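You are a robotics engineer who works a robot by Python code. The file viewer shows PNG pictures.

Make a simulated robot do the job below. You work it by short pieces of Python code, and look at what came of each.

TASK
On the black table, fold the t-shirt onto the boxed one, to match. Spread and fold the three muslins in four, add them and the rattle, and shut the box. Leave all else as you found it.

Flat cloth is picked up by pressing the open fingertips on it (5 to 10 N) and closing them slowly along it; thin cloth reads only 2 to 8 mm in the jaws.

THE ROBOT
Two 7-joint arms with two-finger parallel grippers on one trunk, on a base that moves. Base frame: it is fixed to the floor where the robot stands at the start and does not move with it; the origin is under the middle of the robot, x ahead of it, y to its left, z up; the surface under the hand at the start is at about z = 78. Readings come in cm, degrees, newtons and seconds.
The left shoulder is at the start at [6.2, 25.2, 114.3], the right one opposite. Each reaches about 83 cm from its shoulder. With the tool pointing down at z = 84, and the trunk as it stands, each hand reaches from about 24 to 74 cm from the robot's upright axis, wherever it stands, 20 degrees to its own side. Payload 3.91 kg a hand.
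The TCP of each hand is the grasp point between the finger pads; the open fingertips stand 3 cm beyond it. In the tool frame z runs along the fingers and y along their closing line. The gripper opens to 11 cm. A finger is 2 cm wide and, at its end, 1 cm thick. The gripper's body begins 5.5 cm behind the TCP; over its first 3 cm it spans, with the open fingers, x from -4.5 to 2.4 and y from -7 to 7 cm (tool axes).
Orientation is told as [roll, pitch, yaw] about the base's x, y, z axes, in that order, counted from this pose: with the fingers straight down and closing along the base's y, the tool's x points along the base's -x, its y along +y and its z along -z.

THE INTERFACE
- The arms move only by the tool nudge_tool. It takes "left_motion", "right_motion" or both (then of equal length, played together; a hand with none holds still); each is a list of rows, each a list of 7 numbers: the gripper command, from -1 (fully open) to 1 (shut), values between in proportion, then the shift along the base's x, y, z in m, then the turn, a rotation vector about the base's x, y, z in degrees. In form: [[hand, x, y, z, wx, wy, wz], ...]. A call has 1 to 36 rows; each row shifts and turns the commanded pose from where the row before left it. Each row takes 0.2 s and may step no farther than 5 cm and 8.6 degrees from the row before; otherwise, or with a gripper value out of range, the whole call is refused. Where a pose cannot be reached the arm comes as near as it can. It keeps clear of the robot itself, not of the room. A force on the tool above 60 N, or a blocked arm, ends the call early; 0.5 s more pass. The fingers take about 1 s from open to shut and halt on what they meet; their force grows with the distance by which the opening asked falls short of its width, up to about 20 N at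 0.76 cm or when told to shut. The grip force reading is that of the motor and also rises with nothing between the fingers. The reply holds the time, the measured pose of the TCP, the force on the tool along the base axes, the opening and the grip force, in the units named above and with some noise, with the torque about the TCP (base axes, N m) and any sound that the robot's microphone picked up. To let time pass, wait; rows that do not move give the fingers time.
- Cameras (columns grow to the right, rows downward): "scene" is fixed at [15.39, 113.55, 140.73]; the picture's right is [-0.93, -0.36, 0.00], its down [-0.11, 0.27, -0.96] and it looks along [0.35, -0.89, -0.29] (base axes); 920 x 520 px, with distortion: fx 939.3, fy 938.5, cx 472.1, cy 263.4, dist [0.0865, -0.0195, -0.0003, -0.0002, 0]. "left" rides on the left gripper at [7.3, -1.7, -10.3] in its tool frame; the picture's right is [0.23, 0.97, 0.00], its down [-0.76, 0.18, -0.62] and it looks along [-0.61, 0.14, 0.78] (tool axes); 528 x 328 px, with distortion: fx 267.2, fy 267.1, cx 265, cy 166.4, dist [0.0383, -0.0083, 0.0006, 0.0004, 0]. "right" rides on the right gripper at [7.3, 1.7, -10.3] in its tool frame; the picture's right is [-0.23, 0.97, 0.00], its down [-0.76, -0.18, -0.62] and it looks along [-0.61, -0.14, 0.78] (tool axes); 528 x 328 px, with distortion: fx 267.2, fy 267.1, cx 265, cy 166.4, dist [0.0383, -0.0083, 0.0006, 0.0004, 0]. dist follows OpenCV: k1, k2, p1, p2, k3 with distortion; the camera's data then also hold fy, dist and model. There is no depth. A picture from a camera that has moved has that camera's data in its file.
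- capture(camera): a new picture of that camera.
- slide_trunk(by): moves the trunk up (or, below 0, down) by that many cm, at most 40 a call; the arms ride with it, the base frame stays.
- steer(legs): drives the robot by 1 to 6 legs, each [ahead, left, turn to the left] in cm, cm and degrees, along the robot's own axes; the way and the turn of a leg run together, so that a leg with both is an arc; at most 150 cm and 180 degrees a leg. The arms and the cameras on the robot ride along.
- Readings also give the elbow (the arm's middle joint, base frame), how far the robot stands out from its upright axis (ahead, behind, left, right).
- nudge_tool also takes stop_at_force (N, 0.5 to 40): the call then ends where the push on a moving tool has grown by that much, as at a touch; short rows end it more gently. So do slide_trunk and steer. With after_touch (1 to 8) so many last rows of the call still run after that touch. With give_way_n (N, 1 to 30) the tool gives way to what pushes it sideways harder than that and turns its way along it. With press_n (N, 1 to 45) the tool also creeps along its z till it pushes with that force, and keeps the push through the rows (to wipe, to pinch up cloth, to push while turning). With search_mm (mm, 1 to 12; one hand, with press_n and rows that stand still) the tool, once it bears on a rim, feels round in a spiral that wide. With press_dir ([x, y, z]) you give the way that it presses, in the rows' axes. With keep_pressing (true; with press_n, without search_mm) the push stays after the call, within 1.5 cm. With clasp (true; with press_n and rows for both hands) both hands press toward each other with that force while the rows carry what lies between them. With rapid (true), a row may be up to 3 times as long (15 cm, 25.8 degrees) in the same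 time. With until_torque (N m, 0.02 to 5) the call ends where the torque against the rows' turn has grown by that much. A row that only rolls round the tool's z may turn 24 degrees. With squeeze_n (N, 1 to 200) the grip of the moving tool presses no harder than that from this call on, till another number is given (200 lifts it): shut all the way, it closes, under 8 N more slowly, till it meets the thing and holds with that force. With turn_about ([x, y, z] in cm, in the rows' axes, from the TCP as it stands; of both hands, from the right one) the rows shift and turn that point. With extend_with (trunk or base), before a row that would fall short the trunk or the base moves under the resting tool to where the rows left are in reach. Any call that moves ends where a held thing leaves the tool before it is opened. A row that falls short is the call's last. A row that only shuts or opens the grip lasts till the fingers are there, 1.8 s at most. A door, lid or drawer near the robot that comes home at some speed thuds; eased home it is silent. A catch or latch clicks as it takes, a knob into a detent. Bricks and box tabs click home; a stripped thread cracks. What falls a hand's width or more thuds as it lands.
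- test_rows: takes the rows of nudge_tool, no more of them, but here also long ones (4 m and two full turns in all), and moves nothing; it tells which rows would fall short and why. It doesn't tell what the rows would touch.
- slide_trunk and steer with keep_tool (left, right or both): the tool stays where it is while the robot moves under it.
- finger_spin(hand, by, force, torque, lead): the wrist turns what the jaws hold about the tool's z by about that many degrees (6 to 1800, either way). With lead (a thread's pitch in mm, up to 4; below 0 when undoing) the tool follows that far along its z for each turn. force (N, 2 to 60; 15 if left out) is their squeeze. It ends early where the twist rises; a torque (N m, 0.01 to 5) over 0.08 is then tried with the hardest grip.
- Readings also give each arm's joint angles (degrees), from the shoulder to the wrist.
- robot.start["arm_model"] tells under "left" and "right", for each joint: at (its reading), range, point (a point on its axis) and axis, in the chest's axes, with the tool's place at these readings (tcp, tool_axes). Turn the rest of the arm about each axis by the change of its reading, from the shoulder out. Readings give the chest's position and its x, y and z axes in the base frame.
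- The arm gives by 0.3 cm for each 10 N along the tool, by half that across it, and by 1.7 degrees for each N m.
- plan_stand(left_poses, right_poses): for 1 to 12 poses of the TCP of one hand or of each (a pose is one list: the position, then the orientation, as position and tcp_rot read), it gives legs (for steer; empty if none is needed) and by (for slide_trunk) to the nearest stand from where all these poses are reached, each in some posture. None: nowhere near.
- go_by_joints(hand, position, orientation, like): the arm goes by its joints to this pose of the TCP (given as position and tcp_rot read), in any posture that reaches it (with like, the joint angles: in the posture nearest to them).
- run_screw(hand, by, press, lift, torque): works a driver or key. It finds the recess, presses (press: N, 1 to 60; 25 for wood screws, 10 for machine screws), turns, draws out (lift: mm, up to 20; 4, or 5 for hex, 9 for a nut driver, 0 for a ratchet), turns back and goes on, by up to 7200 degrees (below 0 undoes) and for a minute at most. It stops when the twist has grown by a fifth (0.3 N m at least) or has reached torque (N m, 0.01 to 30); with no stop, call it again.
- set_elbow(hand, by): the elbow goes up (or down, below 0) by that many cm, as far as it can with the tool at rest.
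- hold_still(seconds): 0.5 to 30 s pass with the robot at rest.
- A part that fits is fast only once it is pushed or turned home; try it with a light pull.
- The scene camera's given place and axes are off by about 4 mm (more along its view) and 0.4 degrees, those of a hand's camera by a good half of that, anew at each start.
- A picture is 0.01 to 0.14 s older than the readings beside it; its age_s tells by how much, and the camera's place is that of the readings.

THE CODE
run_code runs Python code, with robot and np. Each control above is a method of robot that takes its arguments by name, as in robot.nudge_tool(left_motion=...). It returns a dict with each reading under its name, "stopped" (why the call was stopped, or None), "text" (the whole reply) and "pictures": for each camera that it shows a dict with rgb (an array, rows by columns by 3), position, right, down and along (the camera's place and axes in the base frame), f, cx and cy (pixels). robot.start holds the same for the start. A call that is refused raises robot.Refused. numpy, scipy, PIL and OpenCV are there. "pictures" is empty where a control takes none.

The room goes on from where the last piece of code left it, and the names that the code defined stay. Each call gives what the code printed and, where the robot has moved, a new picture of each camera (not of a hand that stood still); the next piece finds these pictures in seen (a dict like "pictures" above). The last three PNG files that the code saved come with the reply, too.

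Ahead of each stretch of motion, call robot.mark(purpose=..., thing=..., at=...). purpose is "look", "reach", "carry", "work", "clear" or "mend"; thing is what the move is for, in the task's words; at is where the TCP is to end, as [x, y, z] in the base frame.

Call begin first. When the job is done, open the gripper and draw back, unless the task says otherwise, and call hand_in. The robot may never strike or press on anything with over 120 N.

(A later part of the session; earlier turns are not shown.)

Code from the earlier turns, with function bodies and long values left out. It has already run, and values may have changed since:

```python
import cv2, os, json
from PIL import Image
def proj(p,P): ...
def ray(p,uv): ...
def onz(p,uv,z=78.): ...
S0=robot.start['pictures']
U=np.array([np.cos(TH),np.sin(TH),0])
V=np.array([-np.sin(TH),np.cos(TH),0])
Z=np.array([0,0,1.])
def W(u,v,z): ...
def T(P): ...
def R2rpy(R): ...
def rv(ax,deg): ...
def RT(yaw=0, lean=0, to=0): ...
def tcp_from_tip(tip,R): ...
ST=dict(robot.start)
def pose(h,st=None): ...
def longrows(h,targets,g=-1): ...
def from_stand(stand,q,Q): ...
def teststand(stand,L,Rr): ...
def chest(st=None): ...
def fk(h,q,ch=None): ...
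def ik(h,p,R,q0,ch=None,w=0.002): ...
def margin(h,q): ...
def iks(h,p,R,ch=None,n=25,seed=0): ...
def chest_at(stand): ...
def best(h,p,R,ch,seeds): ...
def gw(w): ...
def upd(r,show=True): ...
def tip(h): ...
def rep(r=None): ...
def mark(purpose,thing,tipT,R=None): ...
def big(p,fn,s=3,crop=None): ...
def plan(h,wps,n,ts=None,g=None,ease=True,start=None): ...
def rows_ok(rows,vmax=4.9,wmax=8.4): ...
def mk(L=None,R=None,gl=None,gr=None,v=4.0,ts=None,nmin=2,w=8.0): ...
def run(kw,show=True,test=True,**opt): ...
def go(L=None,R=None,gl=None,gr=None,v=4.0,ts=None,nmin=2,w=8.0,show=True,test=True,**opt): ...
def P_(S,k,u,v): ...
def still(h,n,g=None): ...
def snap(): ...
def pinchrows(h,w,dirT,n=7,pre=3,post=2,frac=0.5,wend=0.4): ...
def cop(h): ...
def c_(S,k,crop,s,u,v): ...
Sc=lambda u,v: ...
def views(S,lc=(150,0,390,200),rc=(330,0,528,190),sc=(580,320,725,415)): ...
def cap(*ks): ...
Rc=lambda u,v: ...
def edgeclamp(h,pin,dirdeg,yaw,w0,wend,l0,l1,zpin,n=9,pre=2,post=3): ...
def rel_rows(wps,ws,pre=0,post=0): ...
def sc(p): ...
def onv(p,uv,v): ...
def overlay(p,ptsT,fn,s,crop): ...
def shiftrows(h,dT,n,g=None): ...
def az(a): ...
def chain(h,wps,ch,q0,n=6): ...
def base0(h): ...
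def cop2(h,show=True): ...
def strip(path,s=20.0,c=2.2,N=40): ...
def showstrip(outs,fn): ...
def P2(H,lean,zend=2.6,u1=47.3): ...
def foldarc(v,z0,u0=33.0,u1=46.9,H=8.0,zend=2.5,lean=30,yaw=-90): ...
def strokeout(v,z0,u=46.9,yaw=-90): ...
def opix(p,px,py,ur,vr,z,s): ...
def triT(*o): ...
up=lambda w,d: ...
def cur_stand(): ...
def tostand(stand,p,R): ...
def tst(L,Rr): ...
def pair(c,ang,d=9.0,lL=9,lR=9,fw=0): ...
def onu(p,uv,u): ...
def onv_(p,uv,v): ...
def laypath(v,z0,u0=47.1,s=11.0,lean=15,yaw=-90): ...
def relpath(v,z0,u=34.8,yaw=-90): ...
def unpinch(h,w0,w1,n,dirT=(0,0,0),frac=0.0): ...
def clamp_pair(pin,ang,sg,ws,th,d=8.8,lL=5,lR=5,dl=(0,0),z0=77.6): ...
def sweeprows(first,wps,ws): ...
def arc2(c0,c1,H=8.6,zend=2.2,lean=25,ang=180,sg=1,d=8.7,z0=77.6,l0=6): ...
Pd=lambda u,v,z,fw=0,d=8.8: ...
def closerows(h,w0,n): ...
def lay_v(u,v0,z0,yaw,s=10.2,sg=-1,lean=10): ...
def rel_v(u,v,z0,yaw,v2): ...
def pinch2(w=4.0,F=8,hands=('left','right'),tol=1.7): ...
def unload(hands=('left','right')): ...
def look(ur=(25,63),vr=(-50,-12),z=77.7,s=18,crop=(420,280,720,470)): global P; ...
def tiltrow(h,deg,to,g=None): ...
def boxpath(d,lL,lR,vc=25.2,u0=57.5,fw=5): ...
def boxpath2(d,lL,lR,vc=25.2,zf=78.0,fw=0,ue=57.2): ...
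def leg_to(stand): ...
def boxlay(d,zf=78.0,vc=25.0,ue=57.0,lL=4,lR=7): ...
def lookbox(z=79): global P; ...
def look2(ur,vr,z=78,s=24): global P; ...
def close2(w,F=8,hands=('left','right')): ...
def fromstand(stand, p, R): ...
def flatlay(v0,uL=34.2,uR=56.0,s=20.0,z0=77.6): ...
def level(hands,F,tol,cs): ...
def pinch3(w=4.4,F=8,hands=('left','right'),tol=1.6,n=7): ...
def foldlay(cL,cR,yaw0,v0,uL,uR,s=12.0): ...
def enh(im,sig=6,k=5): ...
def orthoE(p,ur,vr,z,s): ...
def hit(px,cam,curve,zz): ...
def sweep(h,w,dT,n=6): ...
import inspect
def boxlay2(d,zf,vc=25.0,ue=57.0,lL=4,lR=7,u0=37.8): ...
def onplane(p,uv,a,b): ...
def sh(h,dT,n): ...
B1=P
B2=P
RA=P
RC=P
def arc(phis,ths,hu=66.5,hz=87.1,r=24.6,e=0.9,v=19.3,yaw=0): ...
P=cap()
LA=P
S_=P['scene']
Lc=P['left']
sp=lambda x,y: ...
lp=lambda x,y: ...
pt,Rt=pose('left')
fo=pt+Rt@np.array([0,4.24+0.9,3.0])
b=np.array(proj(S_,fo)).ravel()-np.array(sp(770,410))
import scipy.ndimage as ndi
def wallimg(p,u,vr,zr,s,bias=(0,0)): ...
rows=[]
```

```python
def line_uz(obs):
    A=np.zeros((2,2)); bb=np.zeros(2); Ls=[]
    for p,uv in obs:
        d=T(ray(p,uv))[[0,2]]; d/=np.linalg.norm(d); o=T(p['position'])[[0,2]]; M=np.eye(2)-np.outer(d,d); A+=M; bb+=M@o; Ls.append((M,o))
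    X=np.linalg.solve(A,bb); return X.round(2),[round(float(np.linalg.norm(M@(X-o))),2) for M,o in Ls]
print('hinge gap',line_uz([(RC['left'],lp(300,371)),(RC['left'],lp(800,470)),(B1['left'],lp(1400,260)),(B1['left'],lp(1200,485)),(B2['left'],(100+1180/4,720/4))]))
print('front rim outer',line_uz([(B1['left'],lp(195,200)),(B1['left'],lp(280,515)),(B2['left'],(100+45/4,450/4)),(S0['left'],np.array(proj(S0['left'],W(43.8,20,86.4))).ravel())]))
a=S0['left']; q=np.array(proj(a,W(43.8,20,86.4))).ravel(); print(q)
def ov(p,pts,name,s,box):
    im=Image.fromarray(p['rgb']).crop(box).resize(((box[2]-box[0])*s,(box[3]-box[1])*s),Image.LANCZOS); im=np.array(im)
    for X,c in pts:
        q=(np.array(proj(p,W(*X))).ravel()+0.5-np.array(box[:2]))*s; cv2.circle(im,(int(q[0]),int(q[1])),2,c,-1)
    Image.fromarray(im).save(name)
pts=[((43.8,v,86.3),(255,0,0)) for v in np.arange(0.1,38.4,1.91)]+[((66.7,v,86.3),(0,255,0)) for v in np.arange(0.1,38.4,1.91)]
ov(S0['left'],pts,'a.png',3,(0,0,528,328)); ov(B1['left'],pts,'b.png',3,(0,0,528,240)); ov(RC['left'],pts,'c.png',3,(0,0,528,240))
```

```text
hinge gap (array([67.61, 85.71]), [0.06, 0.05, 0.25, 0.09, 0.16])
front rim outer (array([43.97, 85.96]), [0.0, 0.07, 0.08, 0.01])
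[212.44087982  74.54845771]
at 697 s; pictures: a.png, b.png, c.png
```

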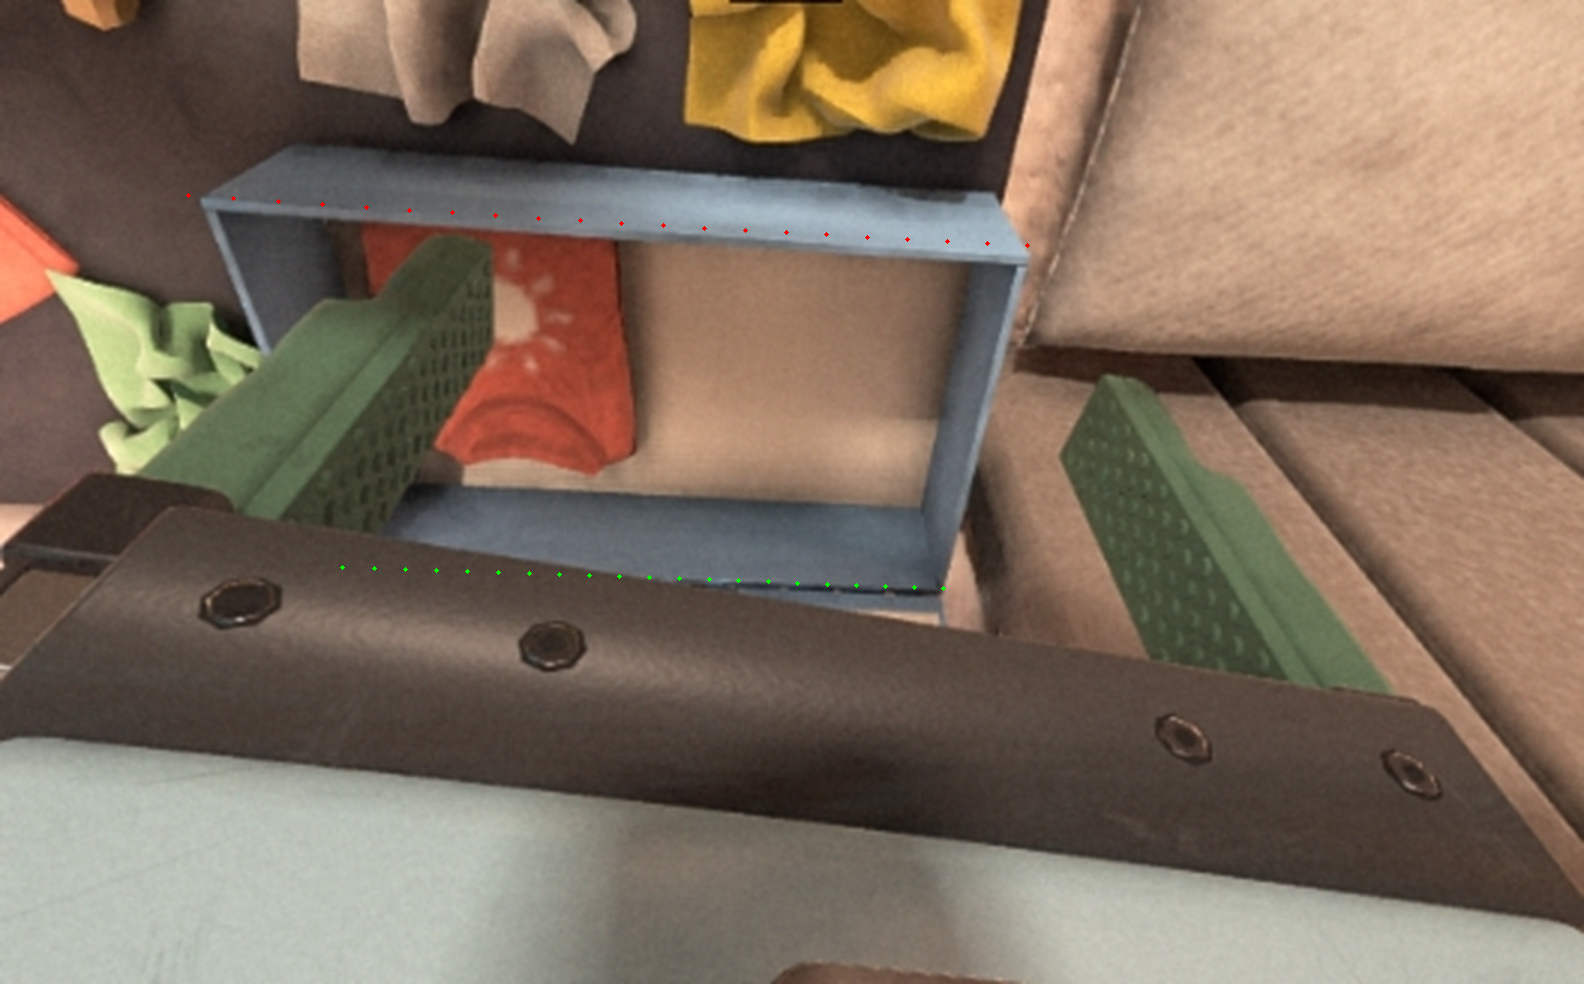

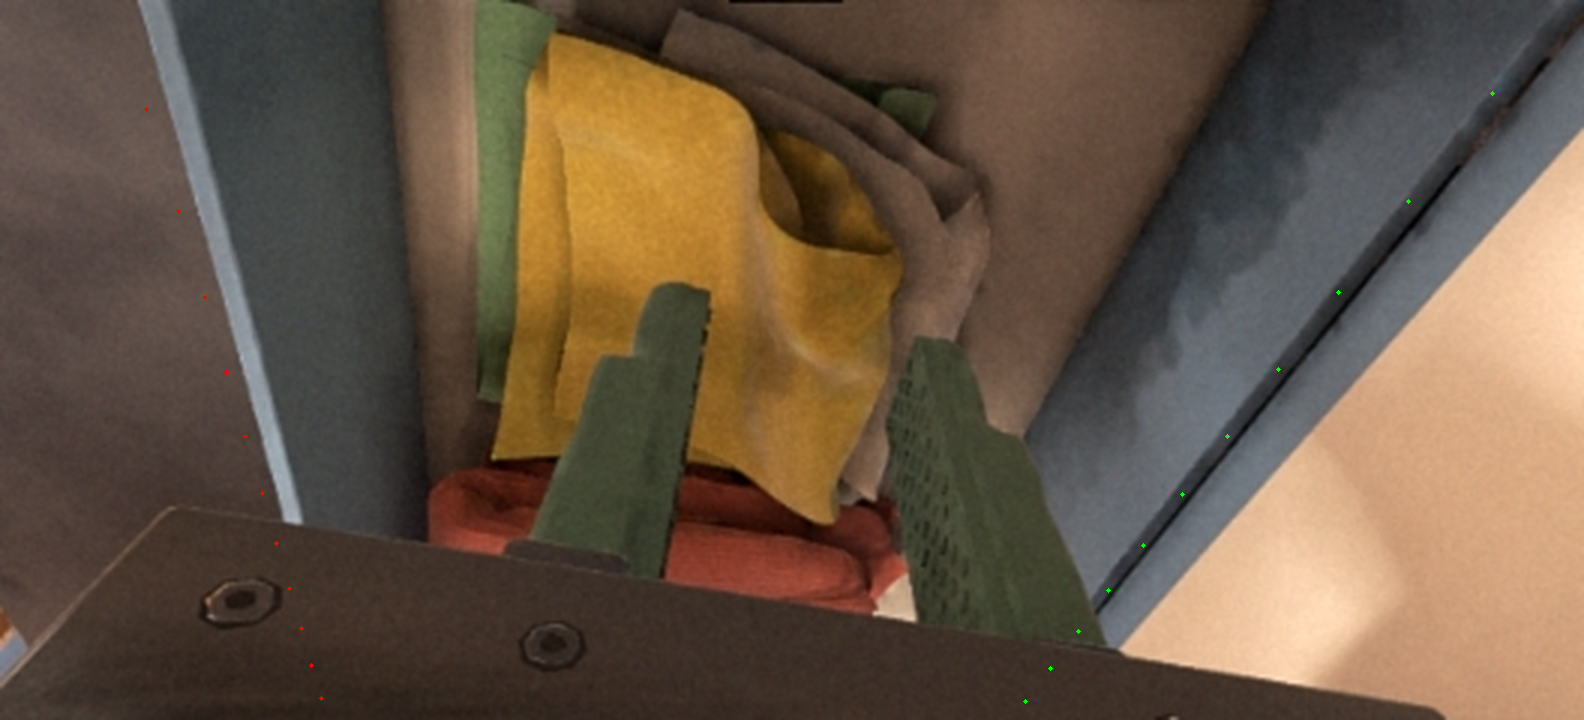

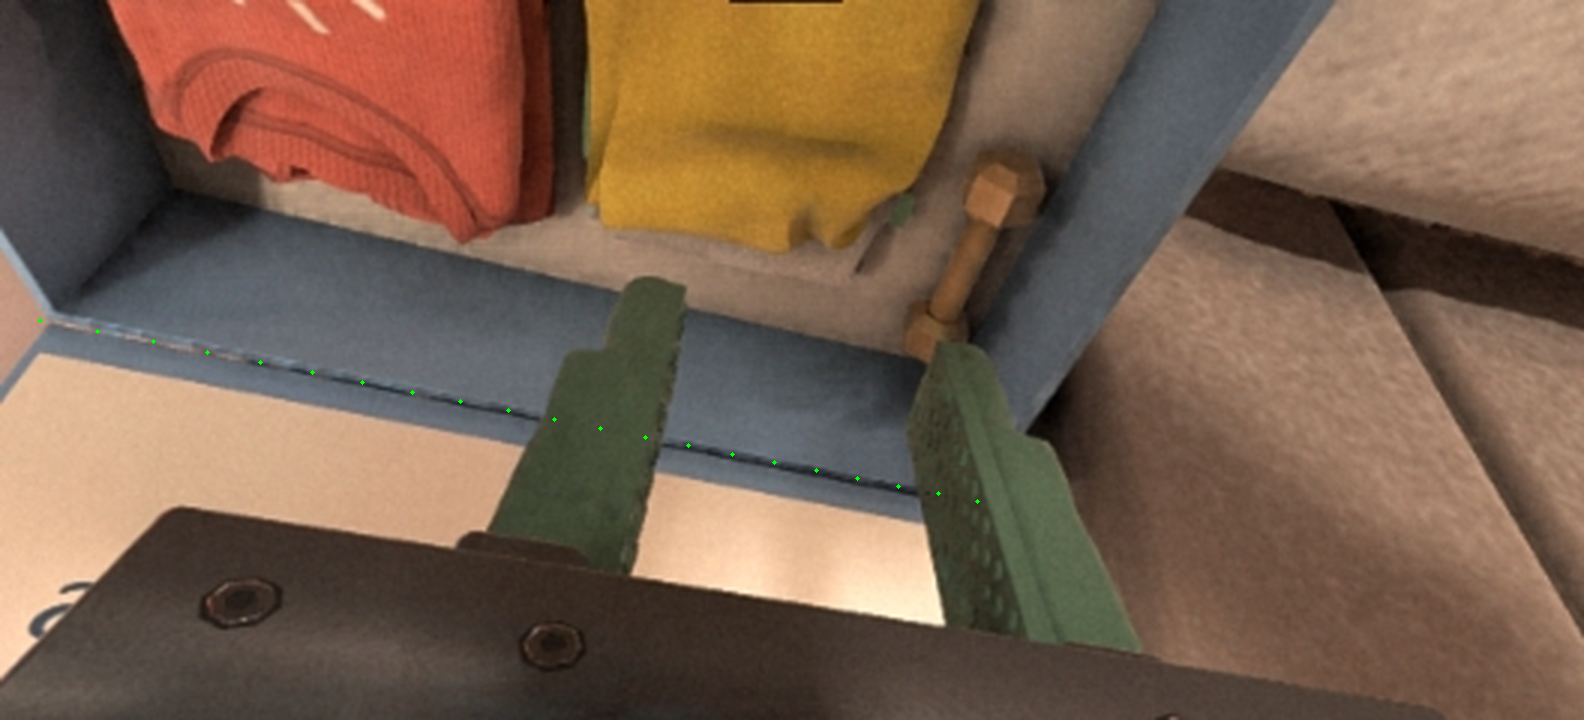

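```python
Rt65=RT(0,65,0); f65=np.array([np.sin(np.radians(65)),0,-np.cos(np.radians(65))])
tg=np.array([70.65,19.2,110.47])
mark('reach','box lid',tuple(tg),Rt65)
go([(tuple(tg-f65*2.2),Rt65)],None,gl=7.0,v=3.0,nmin=5)
P=cap(); LB=P; big(P['left'],'l.png',4,(100,0,440,220)); big(P['scene'],'s.png',12,(280,225,390,315))
S_=P['scene']; Lc=P['left']
```

```text
> left joints allow a turn about the tool's z of: [290.0, -160.0]
 t=698.7 left: tip [ 68.68  19.22 111.4 ] rot [0.0, -64.7, 9.7] F [-0.2, 0.1, 0.0] open 6.97 gf 0.0 q [120, 18, -83, 86, 36, -64, 66] el [ 30.  43. 116.]
 t=698.7 right: tip [ 34.03 -29.96 100.07] rot [-0.1, 0.1, 129.8] F [-0.8, 0.0, -0.6] open 3.62 gf 0.0 q [150, 97, -103, 141, -76, 106, 118] el [ 16. -53. 113.]
at 699 s; pictures: scene, left, l.png, s.png
```

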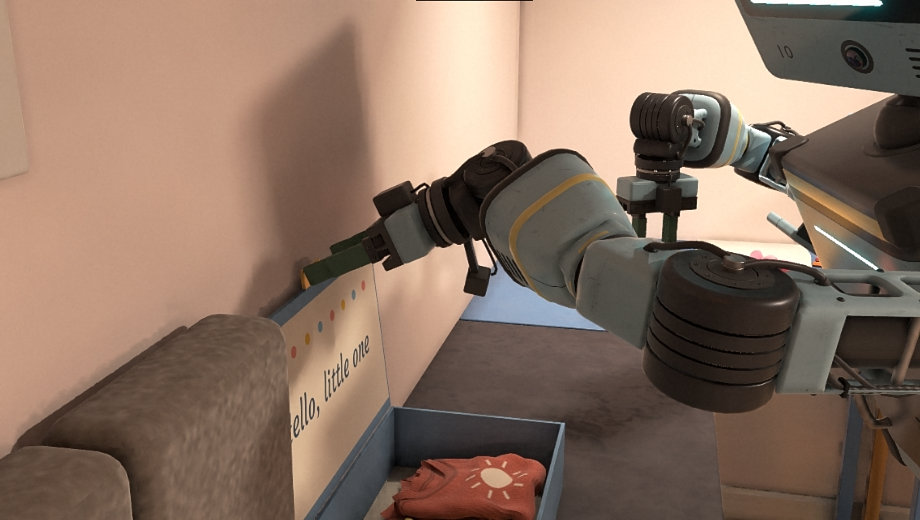

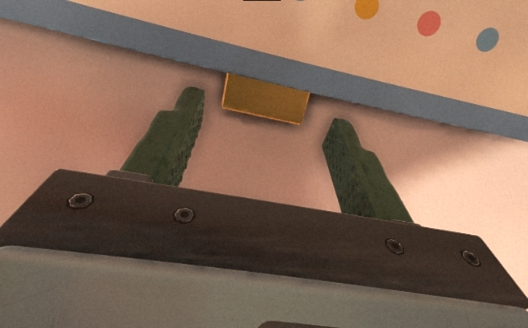

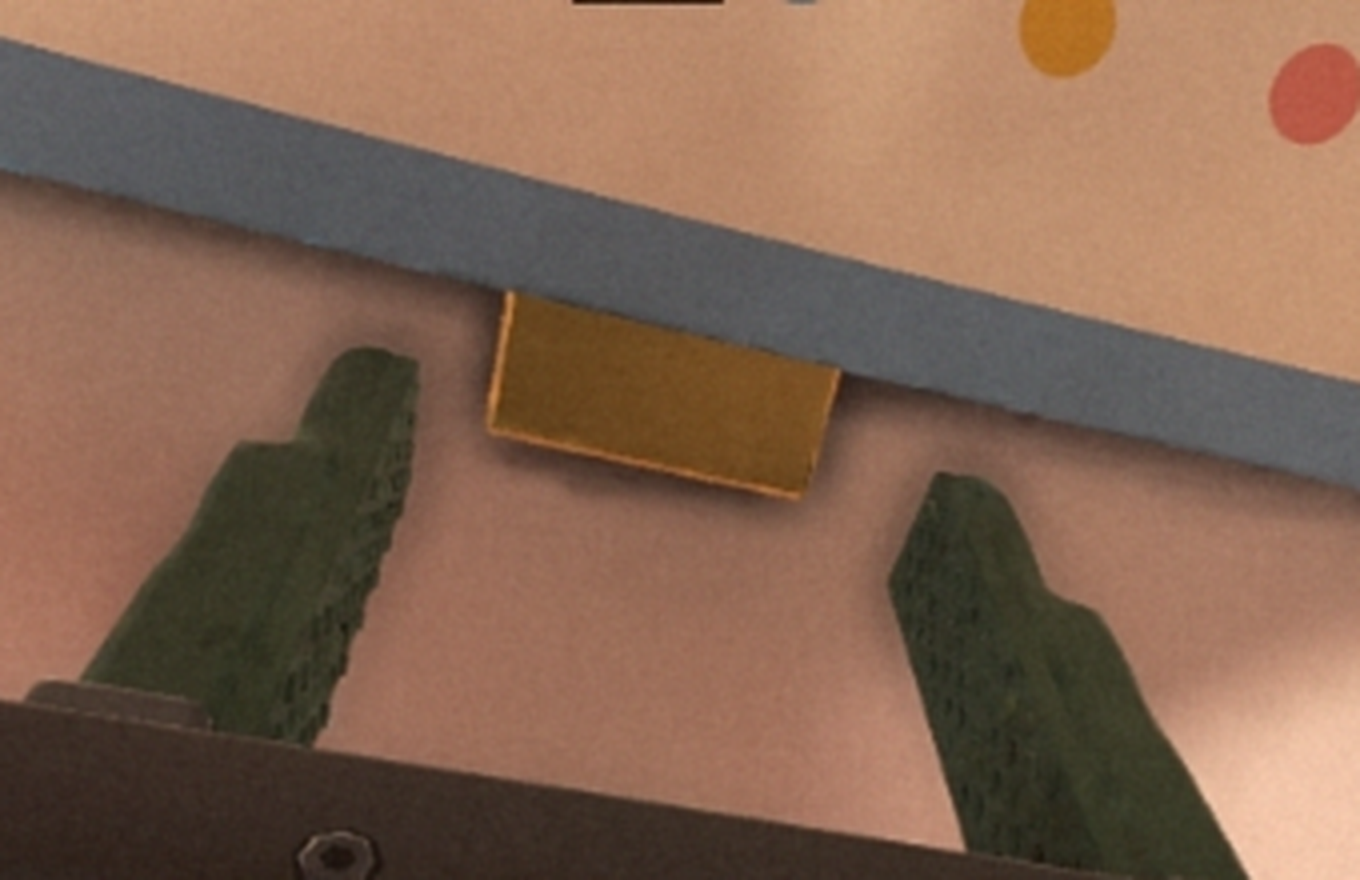

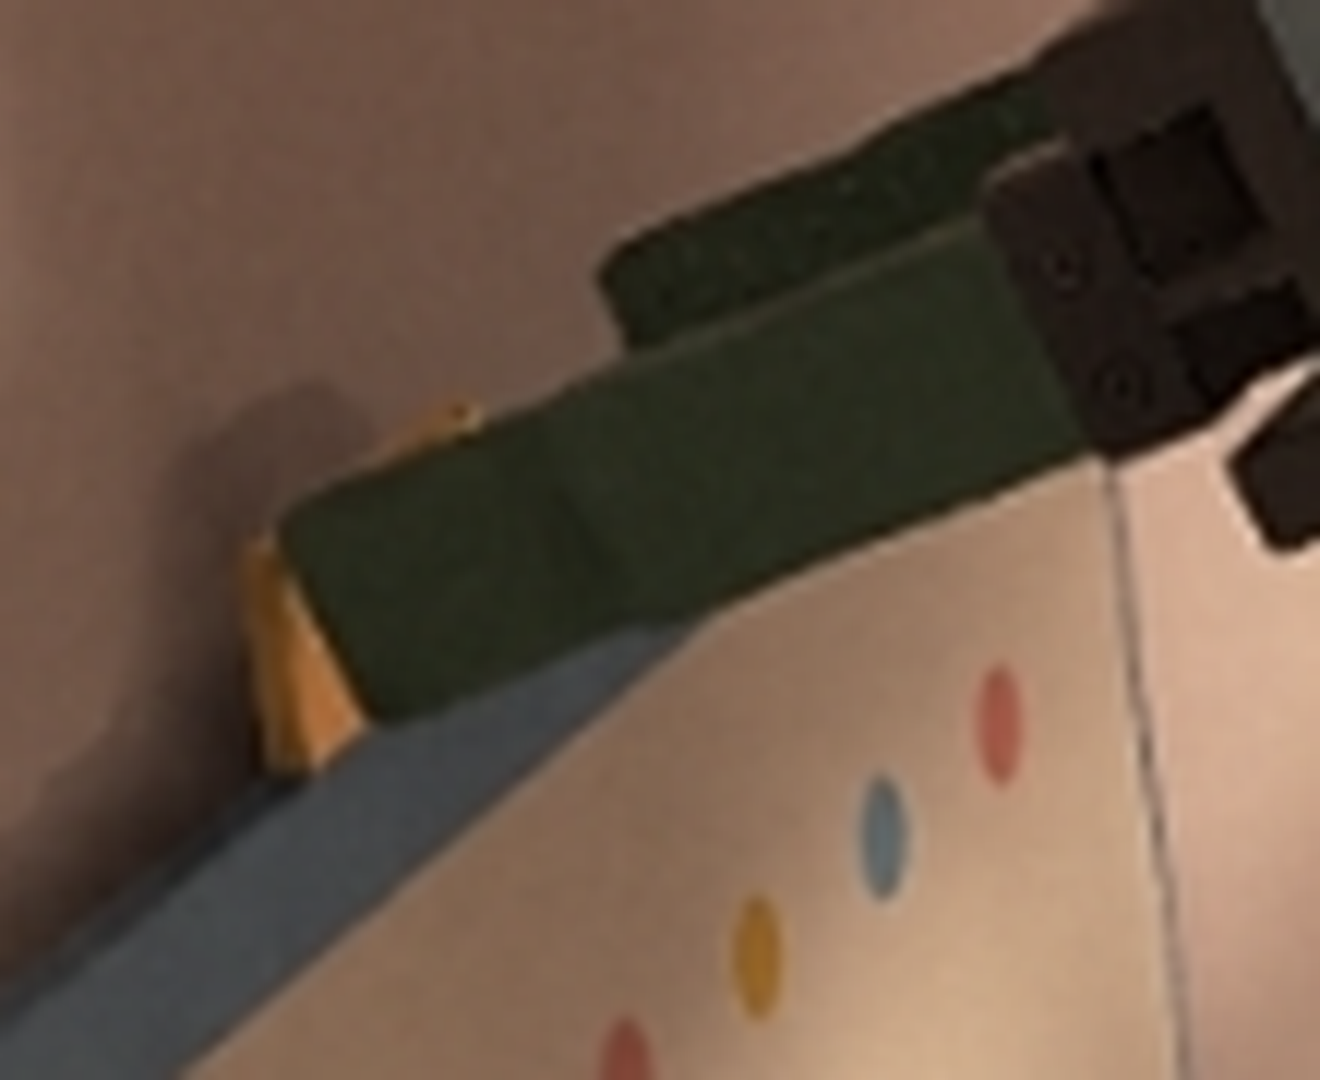

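```python
lq=lambda x,y:(100+x/4-0.375,y/4-0.375); sq=lambda x,y:(280+x/12-0.46,225+y/12-0.46)
pt,Rt=pose('left')
c_far=pt+Rt@np.array([-1,-3.49,3.0]); c_near_up=pt+Rt@np.array([-1,3.49+0.8,3.0]); c_near_lo=pt+Rt@np.array([1,3.49+0.8,3.0])
bs=[np.array(proj(S_,X)).ravel()-np.array(sq(*q)) for X,q in[(c_far,(590,258)),(c_near_up,(268,515)),(c_near_lo,(378,735))]]
print(np.round(bs,1)); b2=np.mean(bs,0)
for X,q in[(pt+Rt@np.array([1,-3.49,3.0]),(418,360)),(pt+Rt@np.array([1,3.49,3.0]),(938,472)),(pt+Rt@np.array([-1,3.49,3.0]),(888,580))]:
    print('hand cam bias',np.round(np.array(proj(Lc,X)).ravel()-np.array(lq(*q)),1))
for nm,s,l,la in [('top left',(280,548),(803,497),(787,278)),('base left',(310,775),(840,370),(801,219)),('top right',(478,405),(488,430),(641,247))]:
    print(nm,triT((S_,np.array(sq(*s))+b2),(Lc,lq(*l))),triT((LA['left'],lp(*la)),(Lc,lq(*l))))
```

```text
[[2.9 1.7]
 [3.3 1.2]
 [3.1 0.4]]
hand cam bias [-0.5  4.9]
hand cam bias [-4.8  3.9]
hand cam bias [-4.8  5.4]
top left (array([ 69.9 ,  21.47, 111.17]), array([0.17, 0.17])) (array([ 70.62,  21.71, 111.03]), array([0.01, 0.01]))
base left (array([ 69.69,  21.53, 109.19]), array([0.12, 0.12])) (array([ 70.56,  21.8 , 108.99]), array([0.02, 0.02]))
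top right (array([ 69.88,  16.62, 111.09]), array([0.1, 0.1])) (array([ 70.85,  16.63, 111.03]), array([0.03, 0.03]))
at 699 s; pictures: none, as the robot has not moved
```

```python
tg=np.array([70.6,19.05,110.5])
go([(tuple(tg),Rt65)],None,gl=6.2,nmin=6,stop_at_force=2)
P=cap(); big(P['left'],'l.png',4,(100,0,440,220)); big(P['scene'],'s.png',12,(265,235,375,325))
```

```text
> left joints allow a turn about the tool's z of: [280.0, -160.0]
 t=700.4 left: tip [ 70.54  18.98 110.48] rot [-0.4, -65.2, 10.4] F [0.1, -0.2, -0.5] open 6.17 gf 0.1 q [118, 16, -83, 81, 34, -62, 66] el [ 30.  42. 116.]
 t=700.4 right: tip [ 34.03 -29.96 100.06] rot [-0.1, 0.0, 129.8] F [-0.8, -0.1, -0.7] open 3.62 gf 0.1 q [150, 97, -103, 141, -76, 106, 118] el [ 16. -53. 113.]
at 700 s; pictures: scene, left, l.png, s.png
```

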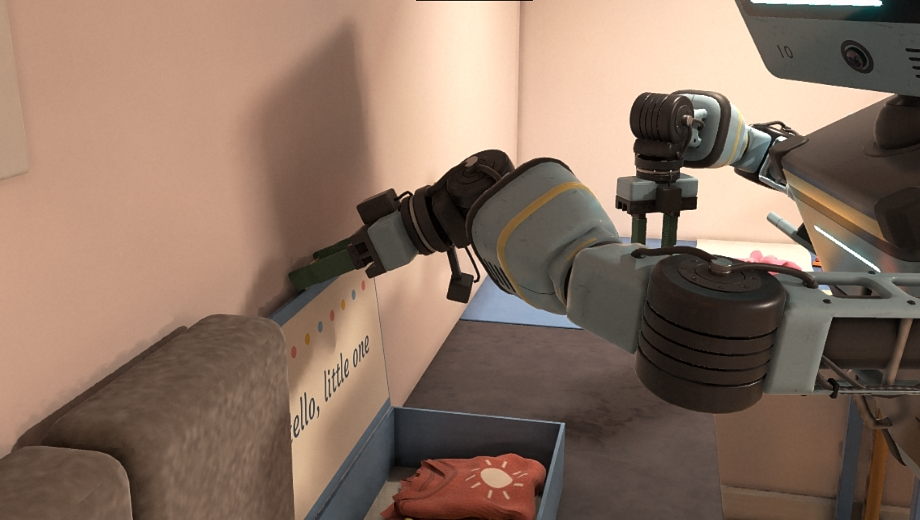

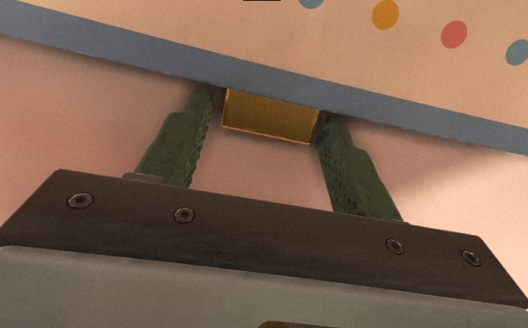

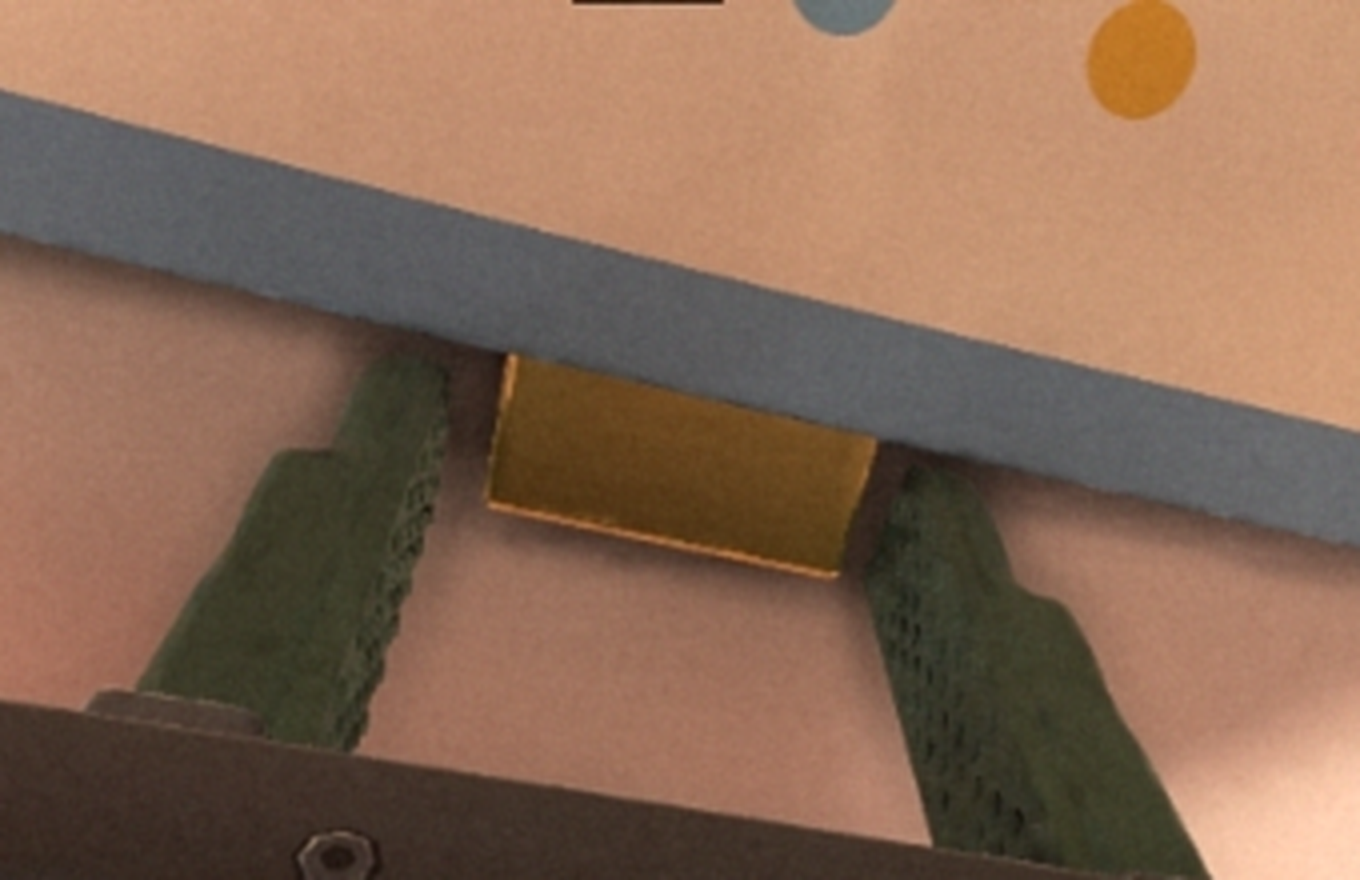

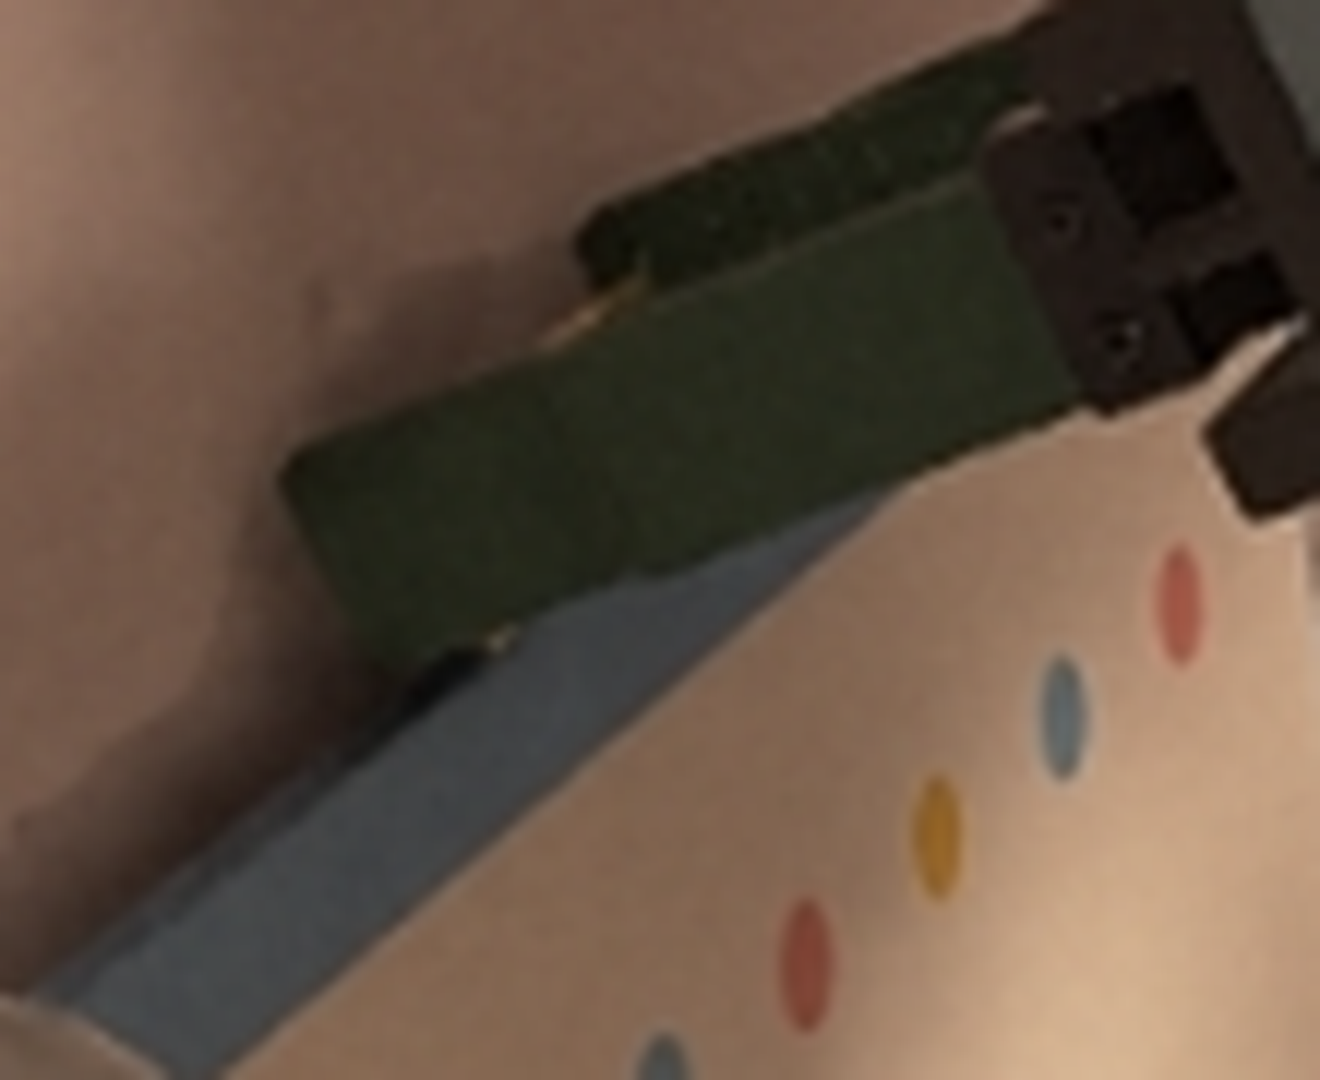

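```python
mark('work','box lid',(42.4,19.2,86.2),RT(0,50,0))
d=W(0,0.17,0)/100
r=run({'left_motion':[[gw(5.4),float(d[0]),float(d[1]),0,0,0,0]]+[[1.,0,0,0,0,0,0] for _ in range(5)]},test=False,squeeze_n=8)
print(ST['left_moment'])
P=cap(); big(P['left'],'l.png',4,(100,0,440,220)); big(P['scene'],'s.png',12,(265,235,375,325))
```

```text
> left joints allow a turn about the tool's z of: [280.0, -160.0]
 t=702.4 left: tip [ 70.54  19.02 110.51] rot [-0.4, -65.2, 10.2] F [-0.3, -2.8, 0.0] open 5.0 gf 7.2 q [118, 16, -83, 81, 35, -61, 66] el [ 30.  42. 116.]
 t=702.4 right: tip [ 34.02 -29.99 100.05] rot [-0.1, 0.0, 129.8] F [-0.8, 0.0, -0.8] open 3.62 gf 0.0 q [150, 97, -103, 141, -76, 106, 118] el [ 16. -53. 113.]
[0.0, 0.02, 0.04]
at 702 s; pictures: scene, left, l.png, s.png
```

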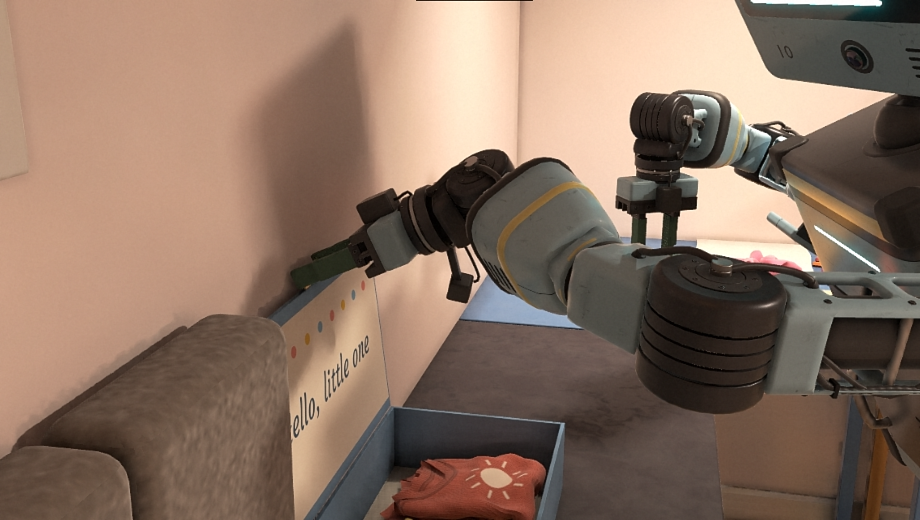

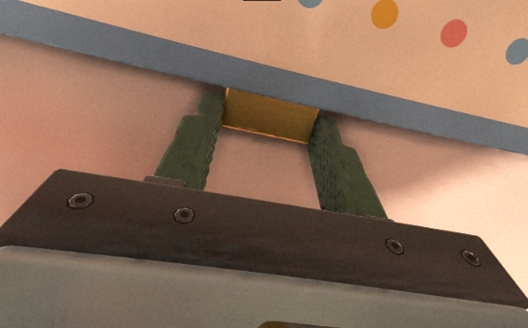

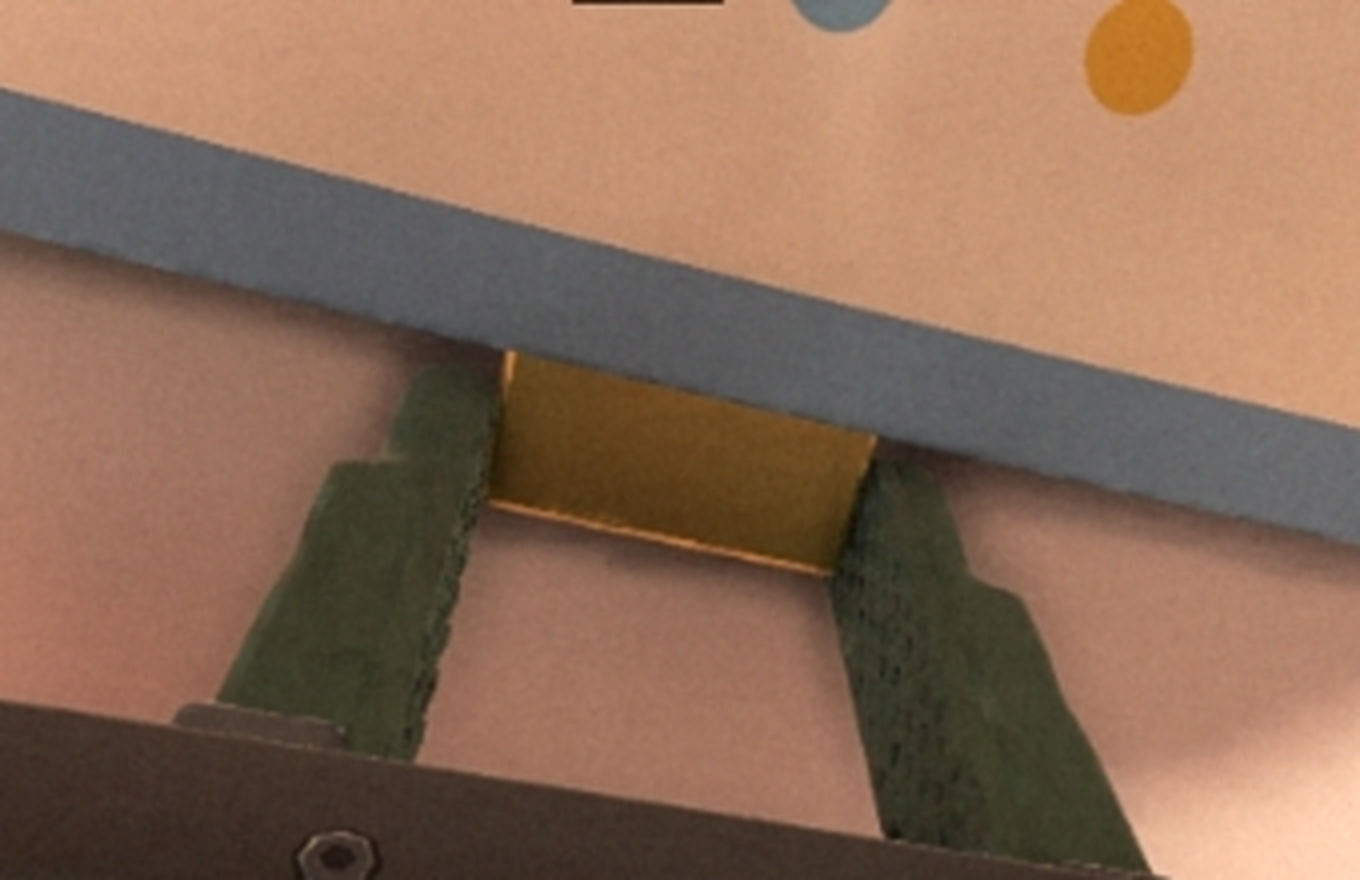

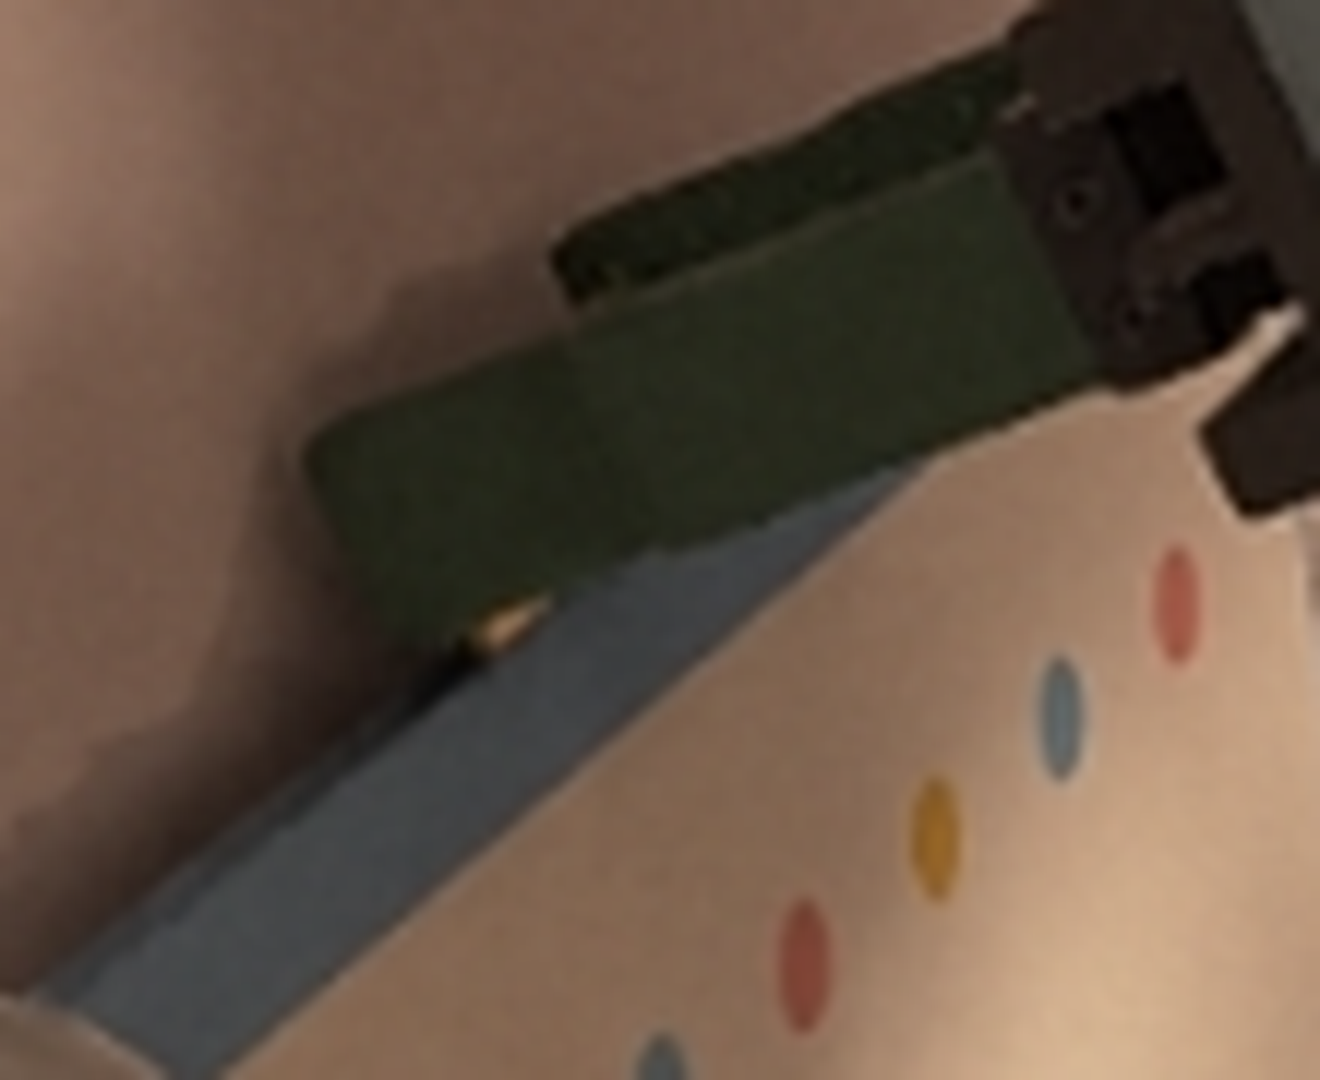

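```python
t0=tip('left'); e=0.55; P0=t0-f65*e; HU,HZ=66.85,86.0
r0=float(np.hypot(P0[0]-HU,P0[2]-HZ)); ph0=float(np.degrees(np.arctan2(P0[2]-HZ,HU-P0[0]))); print(P0,r0,ph0)
thf=lambda ph: 65-(ph0-np.asarray(ph))*(65-52)/ph0
def seg(a,b_,n,v=19.0,r=None): 
    ph=np.linspace(a,b_,n+1)[1:]; return arc(ph,thf(ph),HU,HZ,r0 if r is None else r,e,v)
go(seg(ph0,72,5),None,v=1.6,test=True)
print(T(np.array(ST['left_force'])).round(1),ST['left_moment'])
P=cap(); big(P['left'],'l.png',4,(100,0,440,220)); big(P['scene'],'s.png',10,(340,235,470,335))
```

```text
[ 70.04019185  19.02170862 110.74411446] 24.948918303666925 97.34646406174137
  > left joints allow a turn about the tool's z of: [300.0, -160.0]
 t=704.7 left: tip [ 59.66  19.1  109.49] rot [-0.3, -61.8, 10.4] F [0.6, -1.3, 0.6] open 5.0 gf 7.6 q [119, 26, -83, 108, 36, -77, 75] el [ 27.  47. 116.]
 t=704.7 right: tip [ 34.02 -29.97 100.06] rot [-0.1, 0.0, 129.8] F [-0.8, 0.0, -0.7] open 3.62 gf 0.1 q [150, 97, -103, 141, -76, 106, 118] el [ 16. -53. 113.]
[ 0.4 -1.4  0.6] [0.03, -0.11, -0.04]
at 705 s; pictures: scene, left, l.png, s.png
```

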